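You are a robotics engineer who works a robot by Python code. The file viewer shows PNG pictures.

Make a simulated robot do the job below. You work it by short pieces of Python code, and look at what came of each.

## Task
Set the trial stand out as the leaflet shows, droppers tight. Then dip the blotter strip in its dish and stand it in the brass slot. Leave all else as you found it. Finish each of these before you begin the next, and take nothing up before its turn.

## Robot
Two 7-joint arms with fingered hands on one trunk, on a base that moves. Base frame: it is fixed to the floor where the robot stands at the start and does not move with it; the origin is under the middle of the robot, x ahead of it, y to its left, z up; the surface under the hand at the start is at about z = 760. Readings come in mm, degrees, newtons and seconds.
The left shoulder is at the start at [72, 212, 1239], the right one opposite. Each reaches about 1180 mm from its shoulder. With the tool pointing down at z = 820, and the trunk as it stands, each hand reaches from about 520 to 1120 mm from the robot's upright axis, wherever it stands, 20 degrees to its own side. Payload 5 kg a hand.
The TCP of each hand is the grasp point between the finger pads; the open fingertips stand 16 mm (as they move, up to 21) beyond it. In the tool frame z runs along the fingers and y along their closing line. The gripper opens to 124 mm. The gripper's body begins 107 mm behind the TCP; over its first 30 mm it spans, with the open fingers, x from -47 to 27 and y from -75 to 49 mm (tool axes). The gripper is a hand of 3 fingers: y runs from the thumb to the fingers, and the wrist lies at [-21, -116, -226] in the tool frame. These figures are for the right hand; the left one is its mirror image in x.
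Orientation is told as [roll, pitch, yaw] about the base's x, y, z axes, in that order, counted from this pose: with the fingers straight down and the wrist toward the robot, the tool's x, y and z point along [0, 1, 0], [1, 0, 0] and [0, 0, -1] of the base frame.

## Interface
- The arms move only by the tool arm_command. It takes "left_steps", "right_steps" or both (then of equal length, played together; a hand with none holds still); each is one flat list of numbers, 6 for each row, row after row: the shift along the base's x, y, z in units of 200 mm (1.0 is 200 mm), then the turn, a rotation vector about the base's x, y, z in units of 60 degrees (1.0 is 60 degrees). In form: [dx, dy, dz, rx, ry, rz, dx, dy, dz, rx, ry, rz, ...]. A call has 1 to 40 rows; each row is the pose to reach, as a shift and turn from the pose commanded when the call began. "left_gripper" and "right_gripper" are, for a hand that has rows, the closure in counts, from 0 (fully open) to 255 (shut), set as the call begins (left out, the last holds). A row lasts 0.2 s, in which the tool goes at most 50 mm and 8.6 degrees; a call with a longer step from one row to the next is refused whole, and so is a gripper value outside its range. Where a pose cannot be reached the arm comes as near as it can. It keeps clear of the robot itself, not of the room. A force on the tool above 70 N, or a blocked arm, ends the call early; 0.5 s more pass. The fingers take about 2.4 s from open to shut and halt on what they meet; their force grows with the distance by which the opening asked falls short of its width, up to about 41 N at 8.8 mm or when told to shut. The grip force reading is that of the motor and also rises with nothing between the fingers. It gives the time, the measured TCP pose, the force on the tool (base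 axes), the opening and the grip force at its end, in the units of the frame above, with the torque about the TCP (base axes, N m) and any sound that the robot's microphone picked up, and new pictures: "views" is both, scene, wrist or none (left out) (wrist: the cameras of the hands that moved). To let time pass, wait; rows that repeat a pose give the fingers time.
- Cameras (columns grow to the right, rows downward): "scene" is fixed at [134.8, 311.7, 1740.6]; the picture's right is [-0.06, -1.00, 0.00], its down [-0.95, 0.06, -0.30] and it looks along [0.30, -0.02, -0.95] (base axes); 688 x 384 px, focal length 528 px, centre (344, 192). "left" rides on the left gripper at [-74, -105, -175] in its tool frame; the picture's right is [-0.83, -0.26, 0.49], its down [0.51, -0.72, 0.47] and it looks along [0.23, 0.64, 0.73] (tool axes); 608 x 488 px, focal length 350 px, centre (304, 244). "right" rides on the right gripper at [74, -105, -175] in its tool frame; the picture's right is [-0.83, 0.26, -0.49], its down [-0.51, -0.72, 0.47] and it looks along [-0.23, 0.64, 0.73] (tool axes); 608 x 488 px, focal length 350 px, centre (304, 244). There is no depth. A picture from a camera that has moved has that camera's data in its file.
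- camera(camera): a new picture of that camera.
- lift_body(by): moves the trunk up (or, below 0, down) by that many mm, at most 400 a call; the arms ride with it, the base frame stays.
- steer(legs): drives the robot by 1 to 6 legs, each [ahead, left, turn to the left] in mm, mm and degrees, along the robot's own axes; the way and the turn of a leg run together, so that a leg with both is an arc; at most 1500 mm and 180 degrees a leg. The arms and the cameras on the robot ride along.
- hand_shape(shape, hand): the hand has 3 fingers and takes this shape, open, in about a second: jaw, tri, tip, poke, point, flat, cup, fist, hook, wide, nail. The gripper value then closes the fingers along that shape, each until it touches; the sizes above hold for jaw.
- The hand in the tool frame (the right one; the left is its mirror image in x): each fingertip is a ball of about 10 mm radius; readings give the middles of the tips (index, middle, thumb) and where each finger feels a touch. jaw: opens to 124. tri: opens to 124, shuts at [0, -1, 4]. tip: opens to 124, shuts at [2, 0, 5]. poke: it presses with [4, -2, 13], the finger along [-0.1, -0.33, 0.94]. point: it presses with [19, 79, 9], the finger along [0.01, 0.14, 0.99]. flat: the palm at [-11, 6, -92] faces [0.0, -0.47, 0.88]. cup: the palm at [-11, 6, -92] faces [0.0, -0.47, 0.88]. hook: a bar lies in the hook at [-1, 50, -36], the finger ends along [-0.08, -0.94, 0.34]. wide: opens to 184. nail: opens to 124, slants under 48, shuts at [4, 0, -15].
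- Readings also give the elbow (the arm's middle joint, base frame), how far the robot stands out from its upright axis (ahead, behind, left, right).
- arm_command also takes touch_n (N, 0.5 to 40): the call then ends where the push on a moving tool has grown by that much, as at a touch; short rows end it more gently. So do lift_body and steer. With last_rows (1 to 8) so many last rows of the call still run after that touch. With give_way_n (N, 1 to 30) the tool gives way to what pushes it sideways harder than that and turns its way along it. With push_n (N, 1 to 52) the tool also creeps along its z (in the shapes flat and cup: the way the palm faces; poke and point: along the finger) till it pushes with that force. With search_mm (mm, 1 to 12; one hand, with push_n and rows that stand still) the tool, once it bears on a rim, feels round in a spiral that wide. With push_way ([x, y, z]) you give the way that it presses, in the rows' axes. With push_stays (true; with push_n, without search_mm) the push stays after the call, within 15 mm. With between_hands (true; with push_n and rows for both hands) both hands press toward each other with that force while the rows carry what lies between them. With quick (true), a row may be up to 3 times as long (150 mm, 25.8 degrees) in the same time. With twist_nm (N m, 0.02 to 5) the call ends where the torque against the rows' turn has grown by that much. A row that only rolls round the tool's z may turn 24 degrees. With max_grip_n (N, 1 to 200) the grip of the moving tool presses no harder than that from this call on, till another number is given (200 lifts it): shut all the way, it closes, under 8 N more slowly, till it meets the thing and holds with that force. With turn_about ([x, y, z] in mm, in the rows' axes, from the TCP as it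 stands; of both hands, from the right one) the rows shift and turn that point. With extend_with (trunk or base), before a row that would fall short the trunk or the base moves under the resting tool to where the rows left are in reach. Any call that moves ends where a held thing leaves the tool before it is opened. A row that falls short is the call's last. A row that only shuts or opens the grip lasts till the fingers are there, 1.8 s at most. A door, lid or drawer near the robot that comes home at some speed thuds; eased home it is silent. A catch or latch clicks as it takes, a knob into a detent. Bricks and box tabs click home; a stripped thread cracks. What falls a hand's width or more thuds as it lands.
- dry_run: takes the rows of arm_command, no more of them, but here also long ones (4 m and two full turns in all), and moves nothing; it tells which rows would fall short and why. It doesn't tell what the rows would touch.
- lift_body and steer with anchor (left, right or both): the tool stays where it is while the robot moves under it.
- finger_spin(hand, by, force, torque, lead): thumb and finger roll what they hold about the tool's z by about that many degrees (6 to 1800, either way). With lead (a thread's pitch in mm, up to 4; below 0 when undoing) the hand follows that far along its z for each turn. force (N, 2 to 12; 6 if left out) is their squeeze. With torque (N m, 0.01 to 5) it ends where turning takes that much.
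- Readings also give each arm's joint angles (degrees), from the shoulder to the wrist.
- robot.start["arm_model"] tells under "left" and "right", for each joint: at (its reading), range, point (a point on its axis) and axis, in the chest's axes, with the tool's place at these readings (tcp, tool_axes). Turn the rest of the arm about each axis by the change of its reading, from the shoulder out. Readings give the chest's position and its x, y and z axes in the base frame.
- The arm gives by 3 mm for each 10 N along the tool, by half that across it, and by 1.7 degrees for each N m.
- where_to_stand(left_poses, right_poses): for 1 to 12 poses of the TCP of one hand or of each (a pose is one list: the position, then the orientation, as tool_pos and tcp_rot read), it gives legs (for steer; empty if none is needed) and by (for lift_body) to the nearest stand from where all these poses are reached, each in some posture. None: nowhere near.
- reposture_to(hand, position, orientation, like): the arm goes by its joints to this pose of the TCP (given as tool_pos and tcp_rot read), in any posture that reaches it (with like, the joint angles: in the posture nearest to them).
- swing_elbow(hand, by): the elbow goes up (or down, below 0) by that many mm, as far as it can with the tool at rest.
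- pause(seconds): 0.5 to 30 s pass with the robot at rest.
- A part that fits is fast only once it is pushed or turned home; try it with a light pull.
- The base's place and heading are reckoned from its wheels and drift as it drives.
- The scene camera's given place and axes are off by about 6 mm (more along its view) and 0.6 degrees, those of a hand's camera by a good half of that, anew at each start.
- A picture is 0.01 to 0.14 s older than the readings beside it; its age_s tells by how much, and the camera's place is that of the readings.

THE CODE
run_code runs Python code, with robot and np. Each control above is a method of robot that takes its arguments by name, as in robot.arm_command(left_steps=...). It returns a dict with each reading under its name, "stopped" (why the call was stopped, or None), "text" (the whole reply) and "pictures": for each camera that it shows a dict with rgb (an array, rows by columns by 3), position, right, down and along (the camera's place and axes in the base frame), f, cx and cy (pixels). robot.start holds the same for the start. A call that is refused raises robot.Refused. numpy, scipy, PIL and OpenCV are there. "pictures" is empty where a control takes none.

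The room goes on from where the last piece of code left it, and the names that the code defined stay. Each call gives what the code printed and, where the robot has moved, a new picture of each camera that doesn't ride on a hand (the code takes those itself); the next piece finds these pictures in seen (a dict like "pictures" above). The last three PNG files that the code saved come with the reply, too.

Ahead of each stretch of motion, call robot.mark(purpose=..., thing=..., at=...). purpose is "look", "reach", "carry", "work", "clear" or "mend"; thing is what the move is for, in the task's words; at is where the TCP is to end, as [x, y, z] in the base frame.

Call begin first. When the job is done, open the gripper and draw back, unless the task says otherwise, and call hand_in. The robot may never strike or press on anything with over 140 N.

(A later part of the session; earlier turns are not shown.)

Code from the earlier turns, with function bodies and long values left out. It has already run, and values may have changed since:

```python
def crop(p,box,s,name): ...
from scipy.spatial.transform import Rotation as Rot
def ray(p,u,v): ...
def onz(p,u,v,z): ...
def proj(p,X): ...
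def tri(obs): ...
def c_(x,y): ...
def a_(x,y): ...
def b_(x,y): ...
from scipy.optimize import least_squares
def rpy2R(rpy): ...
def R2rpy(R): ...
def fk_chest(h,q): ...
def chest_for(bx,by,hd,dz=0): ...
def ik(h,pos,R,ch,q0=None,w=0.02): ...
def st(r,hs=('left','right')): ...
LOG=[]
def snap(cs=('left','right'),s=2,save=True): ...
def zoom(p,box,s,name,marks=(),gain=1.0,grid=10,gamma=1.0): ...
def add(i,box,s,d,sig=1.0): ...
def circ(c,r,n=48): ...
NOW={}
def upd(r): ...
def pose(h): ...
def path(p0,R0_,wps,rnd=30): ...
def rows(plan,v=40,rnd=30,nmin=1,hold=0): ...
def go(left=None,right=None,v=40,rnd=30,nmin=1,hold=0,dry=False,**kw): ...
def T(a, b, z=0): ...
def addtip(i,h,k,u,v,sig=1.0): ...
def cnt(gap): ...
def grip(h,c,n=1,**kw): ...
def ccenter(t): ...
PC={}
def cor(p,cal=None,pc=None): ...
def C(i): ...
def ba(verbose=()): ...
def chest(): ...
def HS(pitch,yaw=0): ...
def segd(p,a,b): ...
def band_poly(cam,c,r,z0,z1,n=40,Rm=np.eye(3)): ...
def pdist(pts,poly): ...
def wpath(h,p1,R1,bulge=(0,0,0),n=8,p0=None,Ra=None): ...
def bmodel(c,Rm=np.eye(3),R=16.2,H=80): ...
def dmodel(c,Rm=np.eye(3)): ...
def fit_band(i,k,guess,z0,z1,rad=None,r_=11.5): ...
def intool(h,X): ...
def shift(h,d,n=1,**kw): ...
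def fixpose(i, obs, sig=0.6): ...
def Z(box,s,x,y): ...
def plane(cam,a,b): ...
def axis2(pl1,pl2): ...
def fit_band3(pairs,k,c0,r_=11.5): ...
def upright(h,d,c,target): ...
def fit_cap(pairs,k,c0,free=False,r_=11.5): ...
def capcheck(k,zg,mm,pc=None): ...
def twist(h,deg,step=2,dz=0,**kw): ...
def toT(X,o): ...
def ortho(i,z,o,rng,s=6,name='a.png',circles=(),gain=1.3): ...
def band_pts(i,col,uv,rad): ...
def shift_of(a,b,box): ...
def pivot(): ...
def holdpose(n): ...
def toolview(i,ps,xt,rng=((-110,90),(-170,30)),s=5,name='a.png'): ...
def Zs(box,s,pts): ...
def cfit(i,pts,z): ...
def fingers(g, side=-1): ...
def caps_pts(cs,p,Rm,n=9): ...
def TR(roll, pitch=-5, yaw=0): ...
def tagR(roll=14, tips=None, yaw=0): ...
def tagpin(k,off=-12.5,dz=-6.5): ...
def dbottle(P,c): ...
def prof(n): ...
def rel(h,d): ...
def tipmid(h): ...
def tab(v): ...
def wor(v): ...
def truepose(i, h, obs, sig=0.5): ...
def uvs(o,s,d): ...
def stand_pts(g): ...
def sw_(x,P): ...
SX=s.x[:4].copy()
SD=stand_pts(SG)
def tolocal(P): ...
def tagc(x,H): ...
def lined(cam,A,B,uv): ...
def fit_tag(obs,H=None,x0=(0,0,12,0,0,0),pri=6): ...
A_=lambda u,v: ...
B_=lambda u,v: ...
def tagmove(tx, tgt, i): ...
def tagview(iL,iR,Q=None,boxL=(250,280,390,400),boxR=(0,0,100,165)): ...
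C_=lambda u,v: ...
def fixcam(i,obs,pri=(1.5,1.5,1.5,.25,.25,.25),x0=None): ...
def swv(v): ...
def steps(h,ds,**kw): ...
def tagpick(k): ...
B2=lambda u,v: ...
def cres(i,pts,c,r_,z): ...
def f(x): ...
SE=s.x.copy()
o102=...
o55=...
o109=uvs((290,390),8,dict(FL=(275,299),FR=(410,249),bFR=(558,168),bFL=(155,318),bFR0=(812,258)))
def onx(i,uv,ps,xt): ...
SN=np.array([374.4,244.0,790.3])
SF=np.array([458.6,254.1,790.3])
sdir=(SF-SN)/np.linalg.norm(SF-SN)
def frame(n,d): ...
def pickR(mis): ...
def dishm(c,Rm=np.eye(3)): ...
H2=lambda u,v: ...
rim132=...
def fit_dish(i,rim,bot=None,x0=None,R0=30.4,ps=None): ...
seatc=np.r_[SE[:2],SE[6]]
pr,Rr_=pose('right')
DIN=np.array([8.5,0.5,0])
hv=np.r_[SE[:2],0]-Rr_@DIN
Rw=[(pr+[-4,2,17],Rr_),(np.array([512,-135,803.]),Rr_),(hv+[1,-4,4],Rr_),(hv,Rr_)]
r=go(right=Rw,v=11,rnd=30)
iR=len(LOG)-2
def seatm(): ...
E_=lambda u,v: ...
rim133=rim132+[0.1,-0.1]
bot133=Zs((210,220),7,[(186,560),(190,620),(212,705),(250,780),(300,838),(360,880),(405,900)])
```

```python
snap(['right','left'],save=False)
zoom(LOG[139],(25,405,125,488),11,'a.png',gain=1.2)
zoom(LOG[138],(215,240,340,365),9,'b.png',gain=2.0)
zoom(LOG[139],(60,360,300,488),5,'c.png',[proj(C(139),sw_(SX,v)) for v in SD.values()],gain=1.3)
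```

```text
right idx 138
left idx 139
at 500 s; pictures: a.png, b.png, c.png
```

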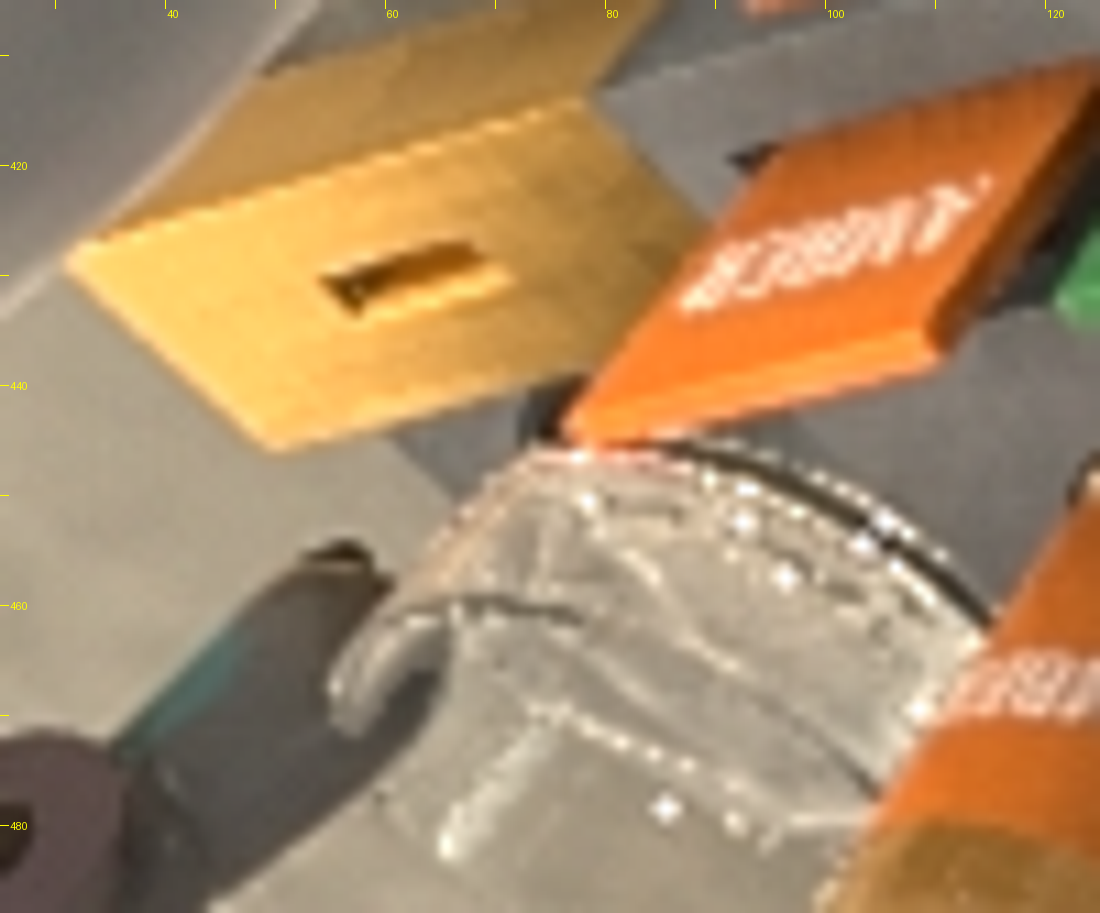

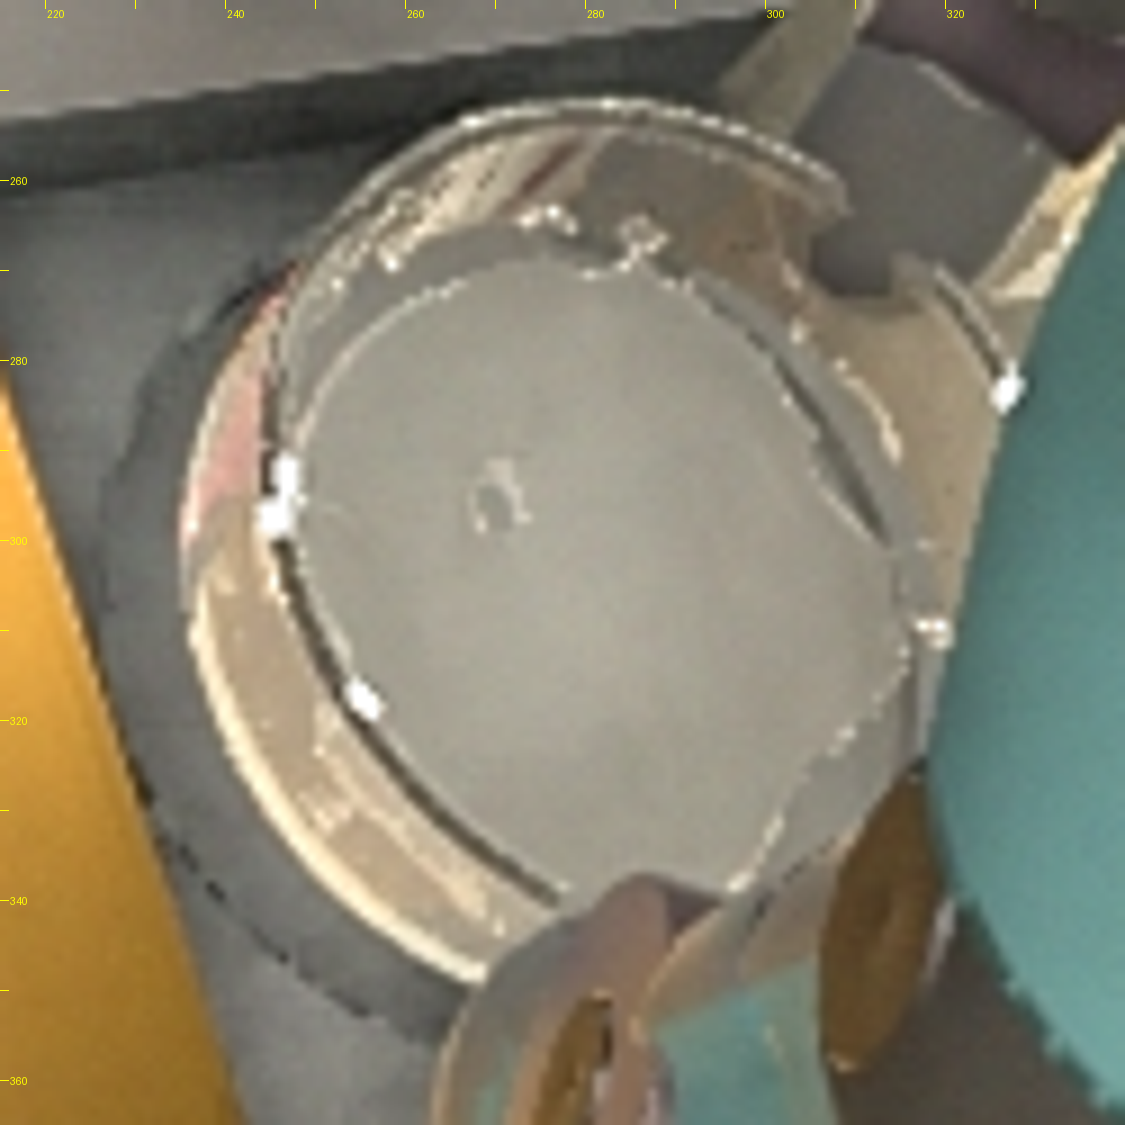

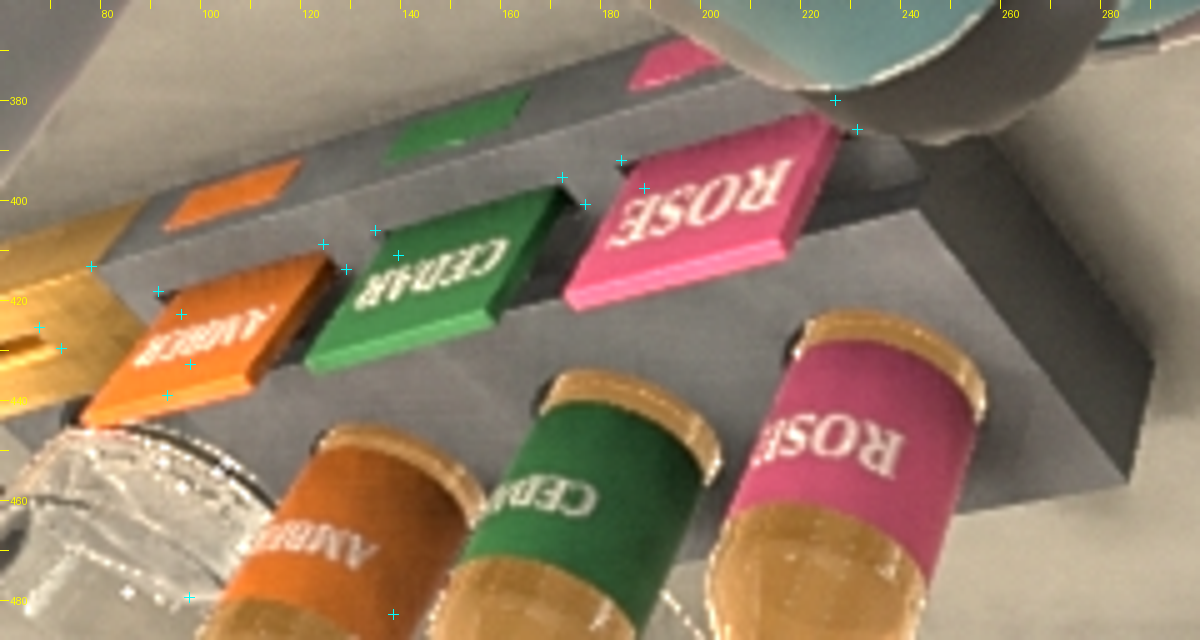

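```python
F_=lambda u,v:Zs((25,405),11,[(u,v)])[0]; G_=lambda u,v:Zs((60,360),5,[(u,v)])[0]
fixcam(139,dict(bFR=F_(62,258),bBR=F_(274,455),bFL=F_(580,93),qFR=F_(318,282),qBL=F_(517,277),qFL=F_(472,236),qBR=F_(362,320),s3FR=F_(727,160),s2FR=G_(376,234),s1FR=G_(620,166),s2FL=G_(562,184)))
PC[138]=PC[136]
rimR=Zs((215,240),9,[(270,440),(277,340),(330,240),(400,166),(500,122),(610,113),(700,128),(790,165),(940,280),(990,350),(288,570),(320,650),(400,770),(470,840),(550,900)])
botR=Zs((215,240),9,[(200,420),(178,520),(183,610),(207,710),(255,810),(320,890),(400,950),(470,982)])
rimL=Zs((25,405),11,[(400,624),(470,602),(570,620),(740,690),(870,785)]); botL=Zs((25,405),11,[(700,434),(830,486),(940,555)])
def inpl(cam,uv,c,n):
    d=cam['right']*(uv[0]-cam['cx'])/cam['f']+cam['down']*(uv[1]-cam['cy'])/cam['f']+cam['along']
    return np.linalg.norm(cam['position']+d*((c-cam['position'])@n)/(d@n)-c)
def fitd(sets,z0=778.5,zs=3):
    def f(x):
        n=Rot.from_rotvec(np.radians([x[3],x[4],0])).apply([0,0,1.]); res=[]
        for i,rim,bot,sg in sets:
            res+=[(inpl(C(i),uv,x[:3]+x[7]*n,n)-x[5])/sg for uv in rim]+[(inpl(C(i),uv,x[:3],n)-x[6])/sg for uv in bot]
        return np.r_[res,x[3:5]/3,(x[2]-z0)/zs,(x[5]-30.4)/.3,(x[6]-30.8)/.3,(x[7]-13.1)/.7]
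    s=least_squares(f,np.r_[SE[:2],z0,0,0,30.4,30.8,13.1],loss='soft_l1'); print('bottom - seat',s.x[:2]-SE[:2],'z',s.x[2],'tilt',s.x[3:5],s.x[5:],'sd',np.sqrt(np.diag(np.linalg.inv(s.jac.T@s.jac))),'rms',np.std(s.fun)); print(np.round(s.fun,1)); return s.x
dx=fitd([(138,rimR,botR,.3),(139,rimL,botL,.7)])
fitd([(138,rimR,botR,.3)],z0=778.4,zs=.5)
pr,Rr_=pose('right'); print('in tool',Rr_.T@(dx[:3]-pr-PC[136][:3]))
```

```text
139 [-0.42  0.14 -0.57 -0.    0.04 -0.01] [-0.5 -0.2 -0.  -0.3  0.3  0.7 -0.1 -0.3  0.1  0.5 -0.2 -0.   0.3  0.3  0.4 -0.4 -0.3  0.2  0.1 -0.  -0.1 -0.3]
bottom - seat [ 0.16 -1.45] z 780.9079130125252 tilt [-1.06 -0.78] [29.98 30.14 16.87] sd [0.26 0.35 0.44 0.77 0.62 0.24 0.28 0.41] rms 1.1990527074340833
[ 0.   1.4  0.   0.5 -0.1 -0.7 -0.5 -0.6  0.6 -0.2  0.1 -0.2 -0.5 -0.2  1.   0.1  0.  -0.6 -0.2  0.4  0.3 -0.7 -2.  -0.6  1.  -0.5 -1.4 -0.4  1.6
  0.1  0.2 -0.4 -0.3  0.8 -1.4 -2.2  5.4]
bottom - seat [ 2.17 -0.5 ] z 778.5052651520032 tilt [-1.34 -1.  ] [30.46 30.89 16.27] sd [0.44 0.37 0.51 0.75 0.73 0.23 0.28 0.54] rms 0.9969766752754018
[-0.3  1.1 -0.1  0.5  0.  -0.4 -0.2 -0.2  0.8 -0.  -0.2 -0.5 -0.6 -0.2  1.2 -0.2  0.  -0.3  0.2  1.   1.  -0.1 -1.5 -0.4 -0.3  0.2  0.2  0.3  4.5]
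in tool [ 8.87 -0.88 14.17]
at 500 s; pictures: none, as the robot has not moved
```

```python
z0=pose('right')[0][2]
r=steps('right',[(-0.4,1.3,z) for z in(-0.5,-2.3,-4.1,-5.8,-7.3,-8.6,-9.8,-11,-12.2,-13.4,-14.6)],touch_n=2)
print('sunk',z0-pose('right')[0][2])
snap(['right','left'],save=False); iR,iL=len(LOG)-2,len(LOG)-1; PC[iR]=PC[136]; PC[iL]=PC[139]
zoom(LOG[iR],(150,180,350,420),5,'a.png',[rimR]+[proj(C(iR),sw_(SX,v)) for v in SD.values()],gain=2.0)
zoom(LOG[iR],(215,240,340,365),9,'b.png',[botR],gain=2.0)
zoom(LOG[iL],(25,405,125,488),11,'c.png',gain=1.2)
```

```text
t 504.4 stopped stopped in row 9 (right hand): the force on the tool changed by as much as was asked; the commanded pose now lies on the row's line, as far along as the tool got
right [490.4, -71.4, 788.9] [0.1, -1.1, 53.1] F [0.9, 0.4, 0.3] T [-0.04, -0.03, 0.0] gap 51.7 gf 12.5 q [84.6, 62.9, -76.4, 104.4, 76.5, -40.6, -7.2]
[[-0.1, 36.3, 5.0], [-13.2, -1.4, -70.4], [-0.1, -36.4, 2.7]] [[1.1, 29.2, 5.1], None, [2.7, -30.2, 3.5]] []
sunk 8.700000000000045
right idx 140
left idx 141
at 505 s; pictures: scene, a.png, b.png, c.png
```

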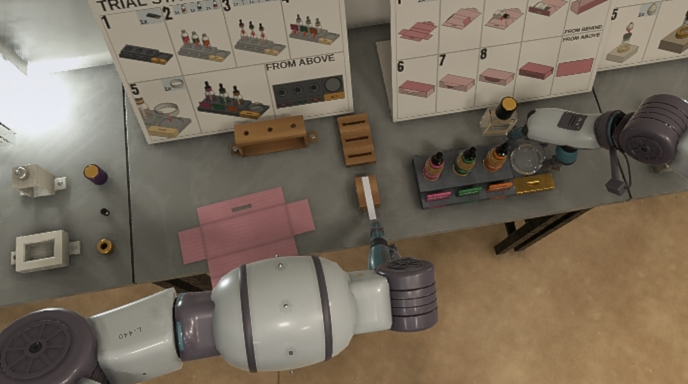

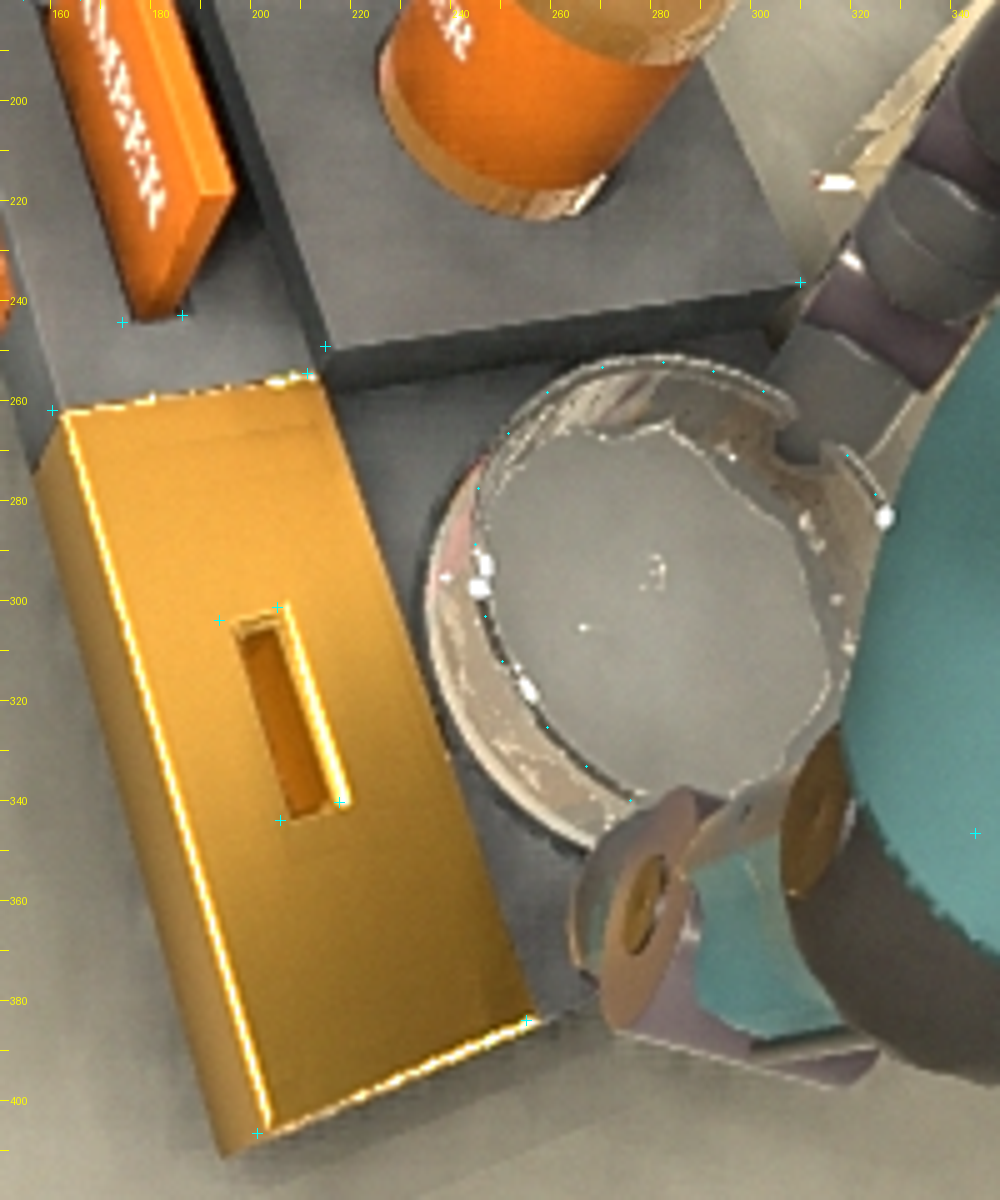

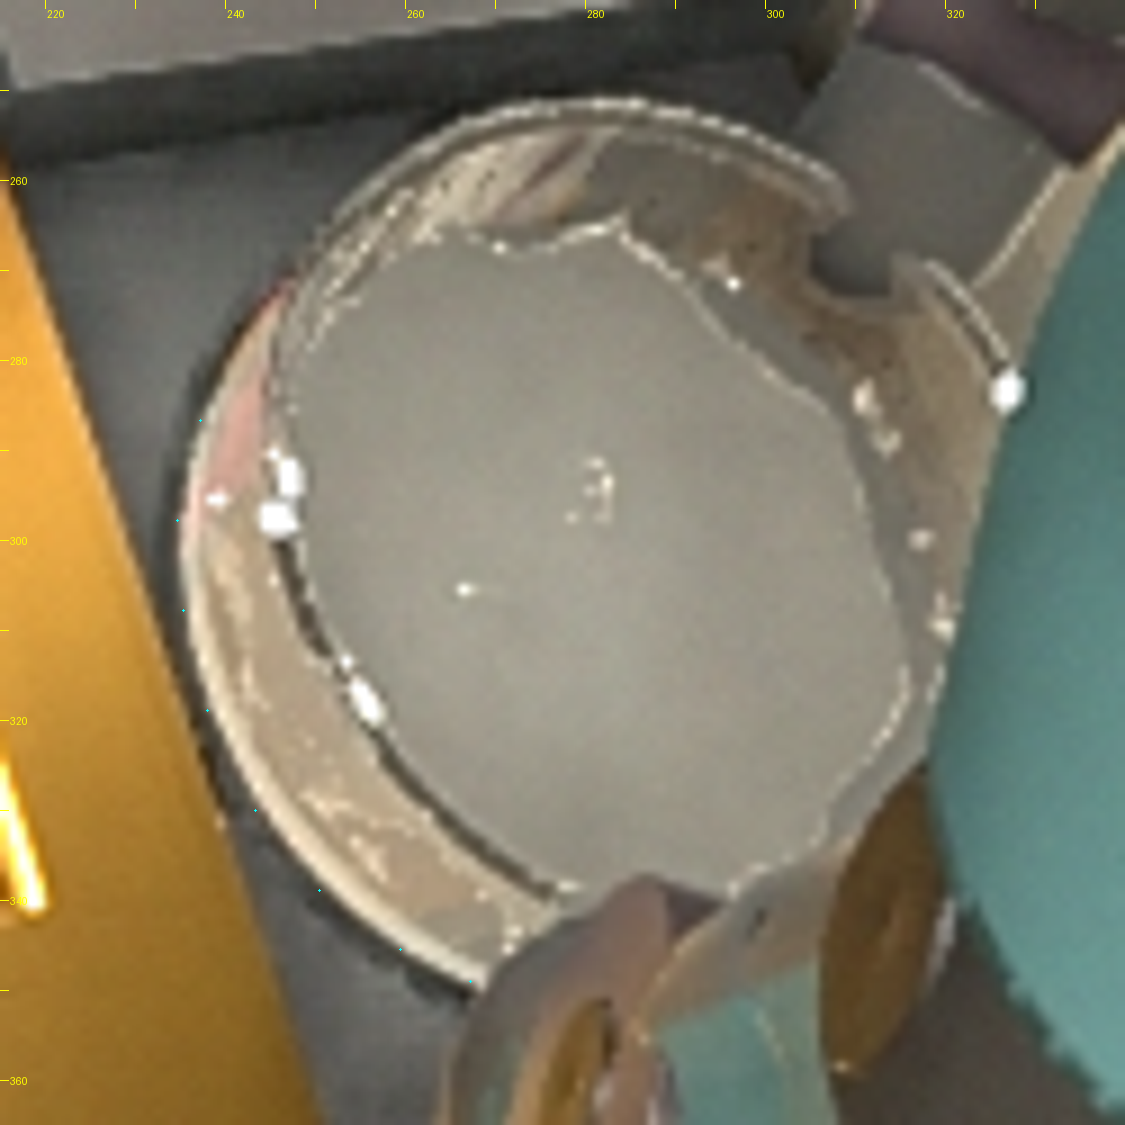

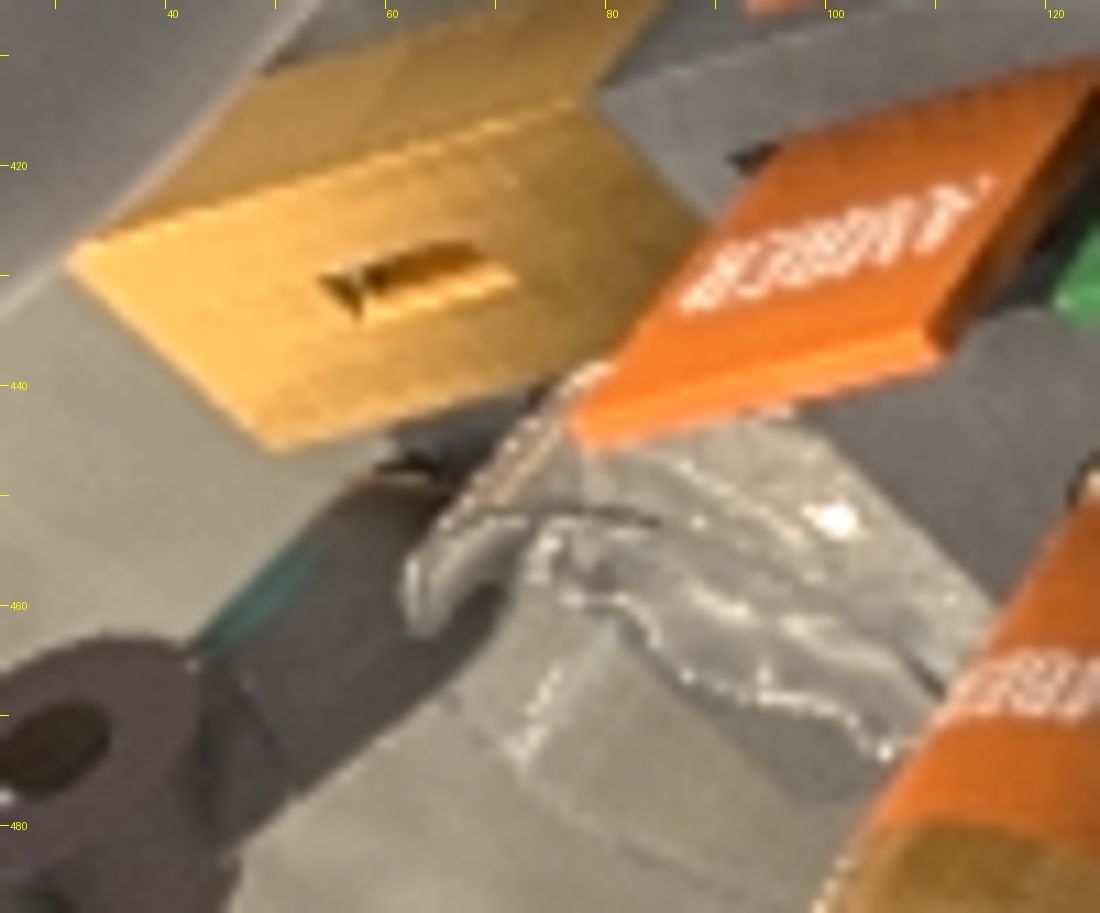

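```python
pr,Rr_=pose('right')
robot.mark(purpose='clear',thing='glass dish',at=[556.0,-220.0,865.0])
r=steps('right',[(0,0,0)]*3+[(0,0,z) for z in(3,9,18,28)],right_gripper=cnt(64))
snap(['right','left'],save=False); iR,iL=len(LOG)-2,len(LOG)-1; PC[iR]=PC[136]; PC[iL]=PC[139]
def dishm(c,Rm=np.eye(3)): return [np.array(c)+circ((0,0,z),r_)@Rm.T for z,r_ in((17,30.1),(0,30.5))]
zoom(LOG[iR],(140,200,350,440),5,'a.png',[proj(C(iR),x) for x in dishm(seatc)]+[proj(C(iR),sw_(SX,v)) for v in SD.values()],gain=2.0)
zoom(LOG[iL],(25,405,125,488),11,'c.png',[proj(C(iL),x) for x in dishm(seatc)],gain=1.2)
```

```text
t 507.7 stopped None
right [490.4, -71.6, 816.7] [0.0, -1.2, 53.1] F [-0.2, 0.6, 0.4] T [0.0, 0.01, 0.02] gap 64.9 gf 0.1 q [85.9, 63.7, -75.2, 105.9, 77.5, -42.8, -6.8]
[[-0.6, 41.7, 5.2], [-13.4, -5.0, -57.2], [-0.4, -42.6, 2.6]] None []
right idx 142
left idx 143
at 508 s; pictures: scene, a.png, c.png
```

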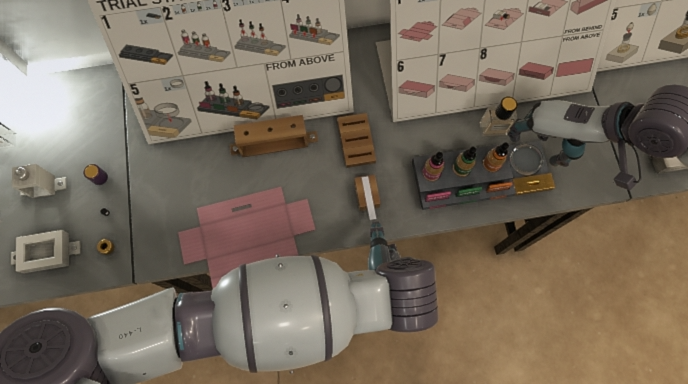

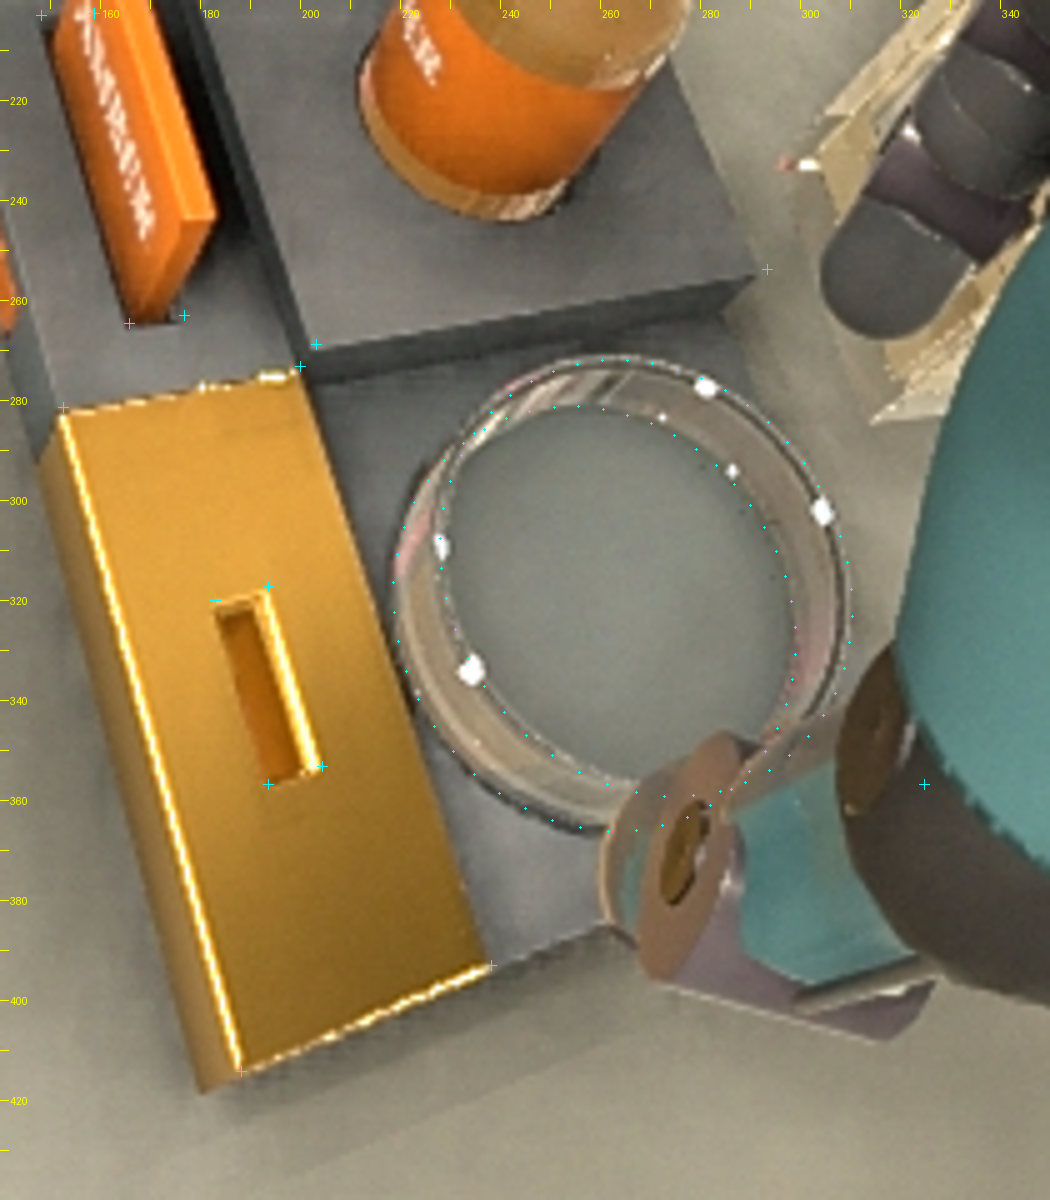

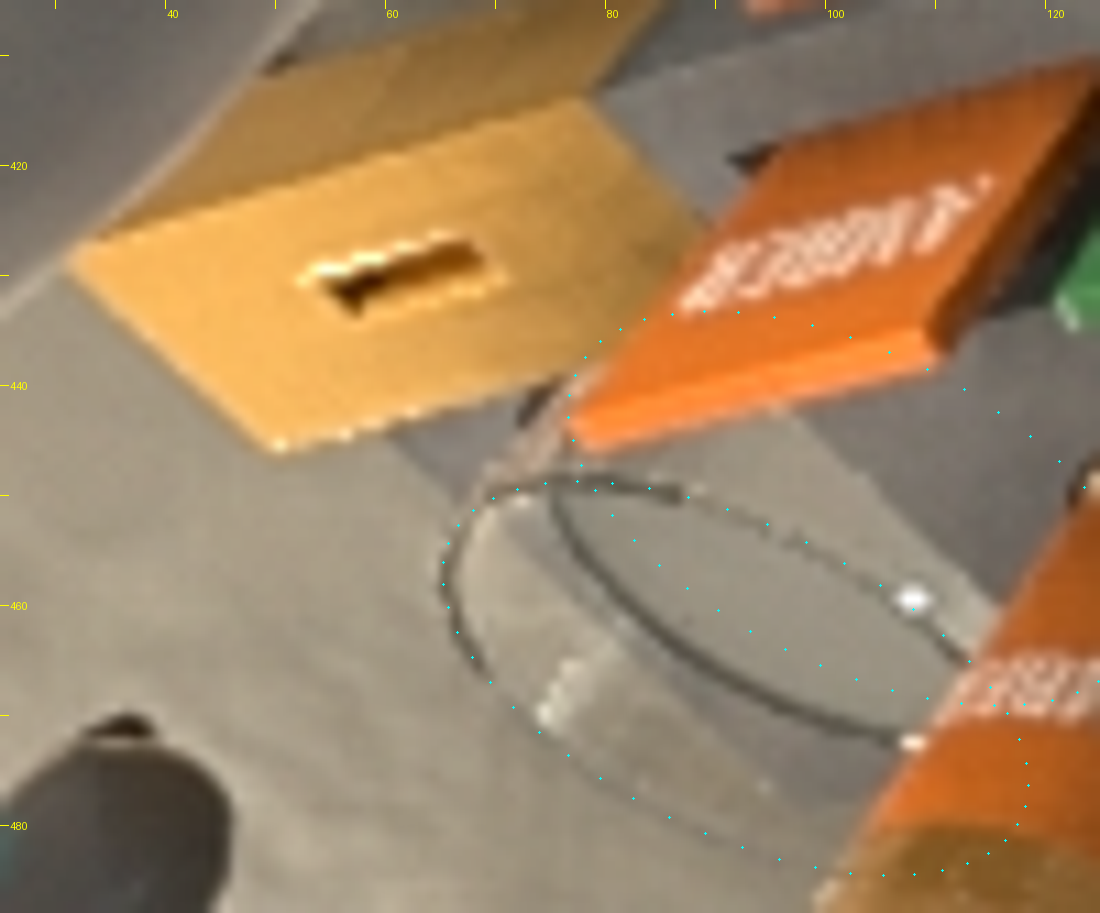

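```python
c=C(143)
sw=np.cross([0,0,1.],sdir)
def stripm(n,f_): return np.array([n+6*sw,n-6*sw,f_+6*sw,f_-6*sw])
pl,Rl=pose('left'); tp=[pl+PC[143][:3]+Rl@np.array(t) for t in (NOW['left_fingertips'][0],NOW['left_fingertips'][2])]
zoom(LOG[143],(270,270,430,440),7,'a.png',[proj(c,stripm(SN,SF)),proj(c,np.array(tp))],gain=1.1)
print(c['position'],tp,NOW['left_fingertips'],pl,R2rpy(Rl))
```

```text
[231.49 315.54 971.33] [array([334.79, 237.37, 791.96]), array([349.57, 243.39, 820.01])] [[-1.9, 15.2, 4.4], [12.7, -3.4, -57.2], [-0.3, -17.0, 3.1]] [339.2 238.6 807.9] [  16.9   57.4 -153.7]
at 508 s; pictures: a.png
```

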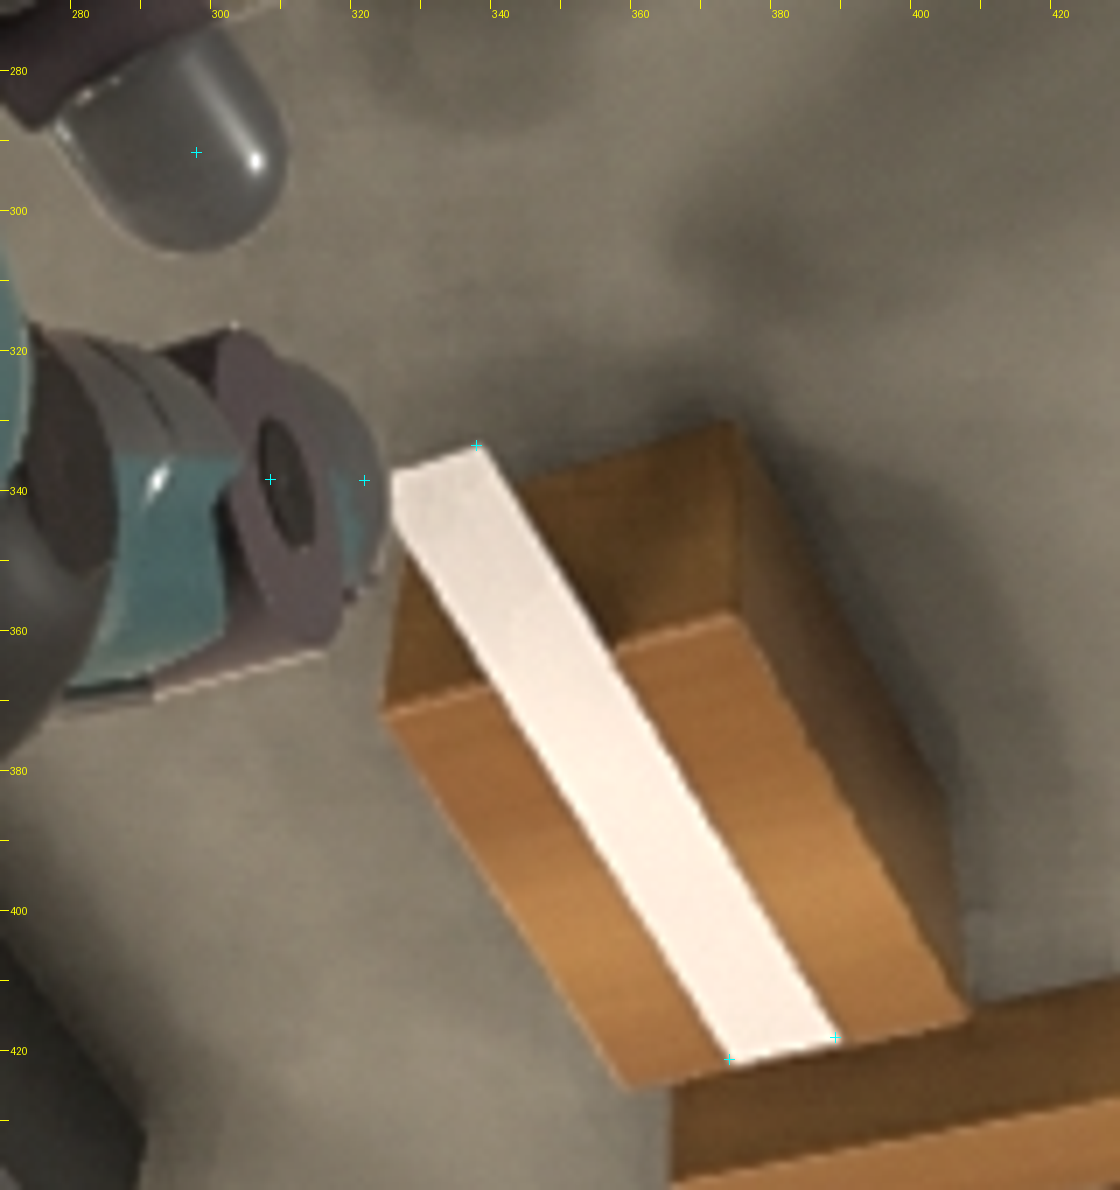

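```python
o143=uvs((270,270),7,dict(NL=(483,444),FL=(842,1043),FR=(733,1068),bNL=(735,612),bNR=(382,715),bFL=(970,1015),bFR=(628,1090),bNL0=(735,420)))
SP={}
for k in('NL','NR','FR','FL','bNR','bNL','bNL0','bFR','bFL','bNR0'):
    L=[(C(i),*o[k]) for i,o in((102,o102),(55,o55),(109,o109),(143,o143)) if k in o]
    if len(L)>1: t_=tri(L); SP[k]=t_[0]; print(k,t_)
SN=np.array([374.5,244.2,790.2]); SF=np.array([458.8,254.2,790.2])
pl,Rl=pose('left'); plt=pl+PC[143][:3]
MID=np.array([-1.8,-0.5,3.8])
pP=SN+sdir*15-Rl@MID; d=pP-plt; print(d)
robot.mark(purpose='reach',thing='blotter strip',at=[float(v) for v in pP])
pr,Rr_=pose('right')
Lw=[(pl+d-sdir*33+[0,0,2],Rl),(pl+d-sdir*18,Rl)]
Rw=[(pr+[8,-25,22],Rr_),(np.array([556,-218,865.]),rpy2R((0,0,53)))]
r=go(left=Lw,right=Rw,v=24,rnd=20)
snap(); iL,iR=len(LOG)-2,len(LOG)-1; c=C(iL)
pl,Rl=pose('left'); tp=[pl+Rl@np.array(t) for t in (NOW['left_fingertips'][0],NOW['left_fingertips'][2])]
zoom(LOG[iL],(260,260,420,430),7,'a.png',[proj(c,stripm(SN,SF)),proj(c,np.array(tp))]+[proj(c,SP[k]) for k in('bNR','bNL','bNL0','bFR','bFL')],gain=1.1)
```

```text
NL (array([373.55, 250.49, 790.55]), [0.4, 0.5, 0.2])
NR (array([375.11, 237.72, 790.47]), [0.3, 0.3])
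FR (array([459.64, 248.18, 790.49]), [0.4, 0.8, 1.3, 0.5])
FL (array([457.33, 260.64, 791.18]), [0.7, 0.8, 0.3])
bNR (array([404.65, 228.09, 789.22]), [0.6, 0.7, 0.6])
bNL (array([399.87, 266.83, 789.41]), [0.4, 0.4, 0.2])
bNL0 (array([400.35, 267.04, 759.94]), [0.5, 0.5])
bFR (array([462.64, 235.57, 789.62]), [0.9, 0.8, 0.3])
bFL (array([456.98, 274.26, 789.99]), [0.2, 0.2])
bNR0 (array([405.05, 227.53, 761.05]), [0.4, 0.4])
[ 47.51   5.02 -15.32]
t 510.9 stopped None
left [369.2, 242.4, 792.1] [16.8, 57.4, -153.7] F [0.0, 0.4, -0.5] T [0.02, 0.01, -0.02] gap 13.5 gf 0.1 q [95.9, 40.7, -99.0, 124.5, 40.6, -74.3, -80.7]
right [558.0, -219.4, 864.0] [0.2, 0.3, 52.8] F [0.6, -1.0, 0.0] T [-0.03, -0.02, -0.03] gap 64.9 gf 0.1 q [88.0, 67.7, -69.4, 90.9, 97.8, -50.9, -31.7]
left idx 144
right idx 145
at 512 s; pictures: scene, left.png, right.png, a.png
```

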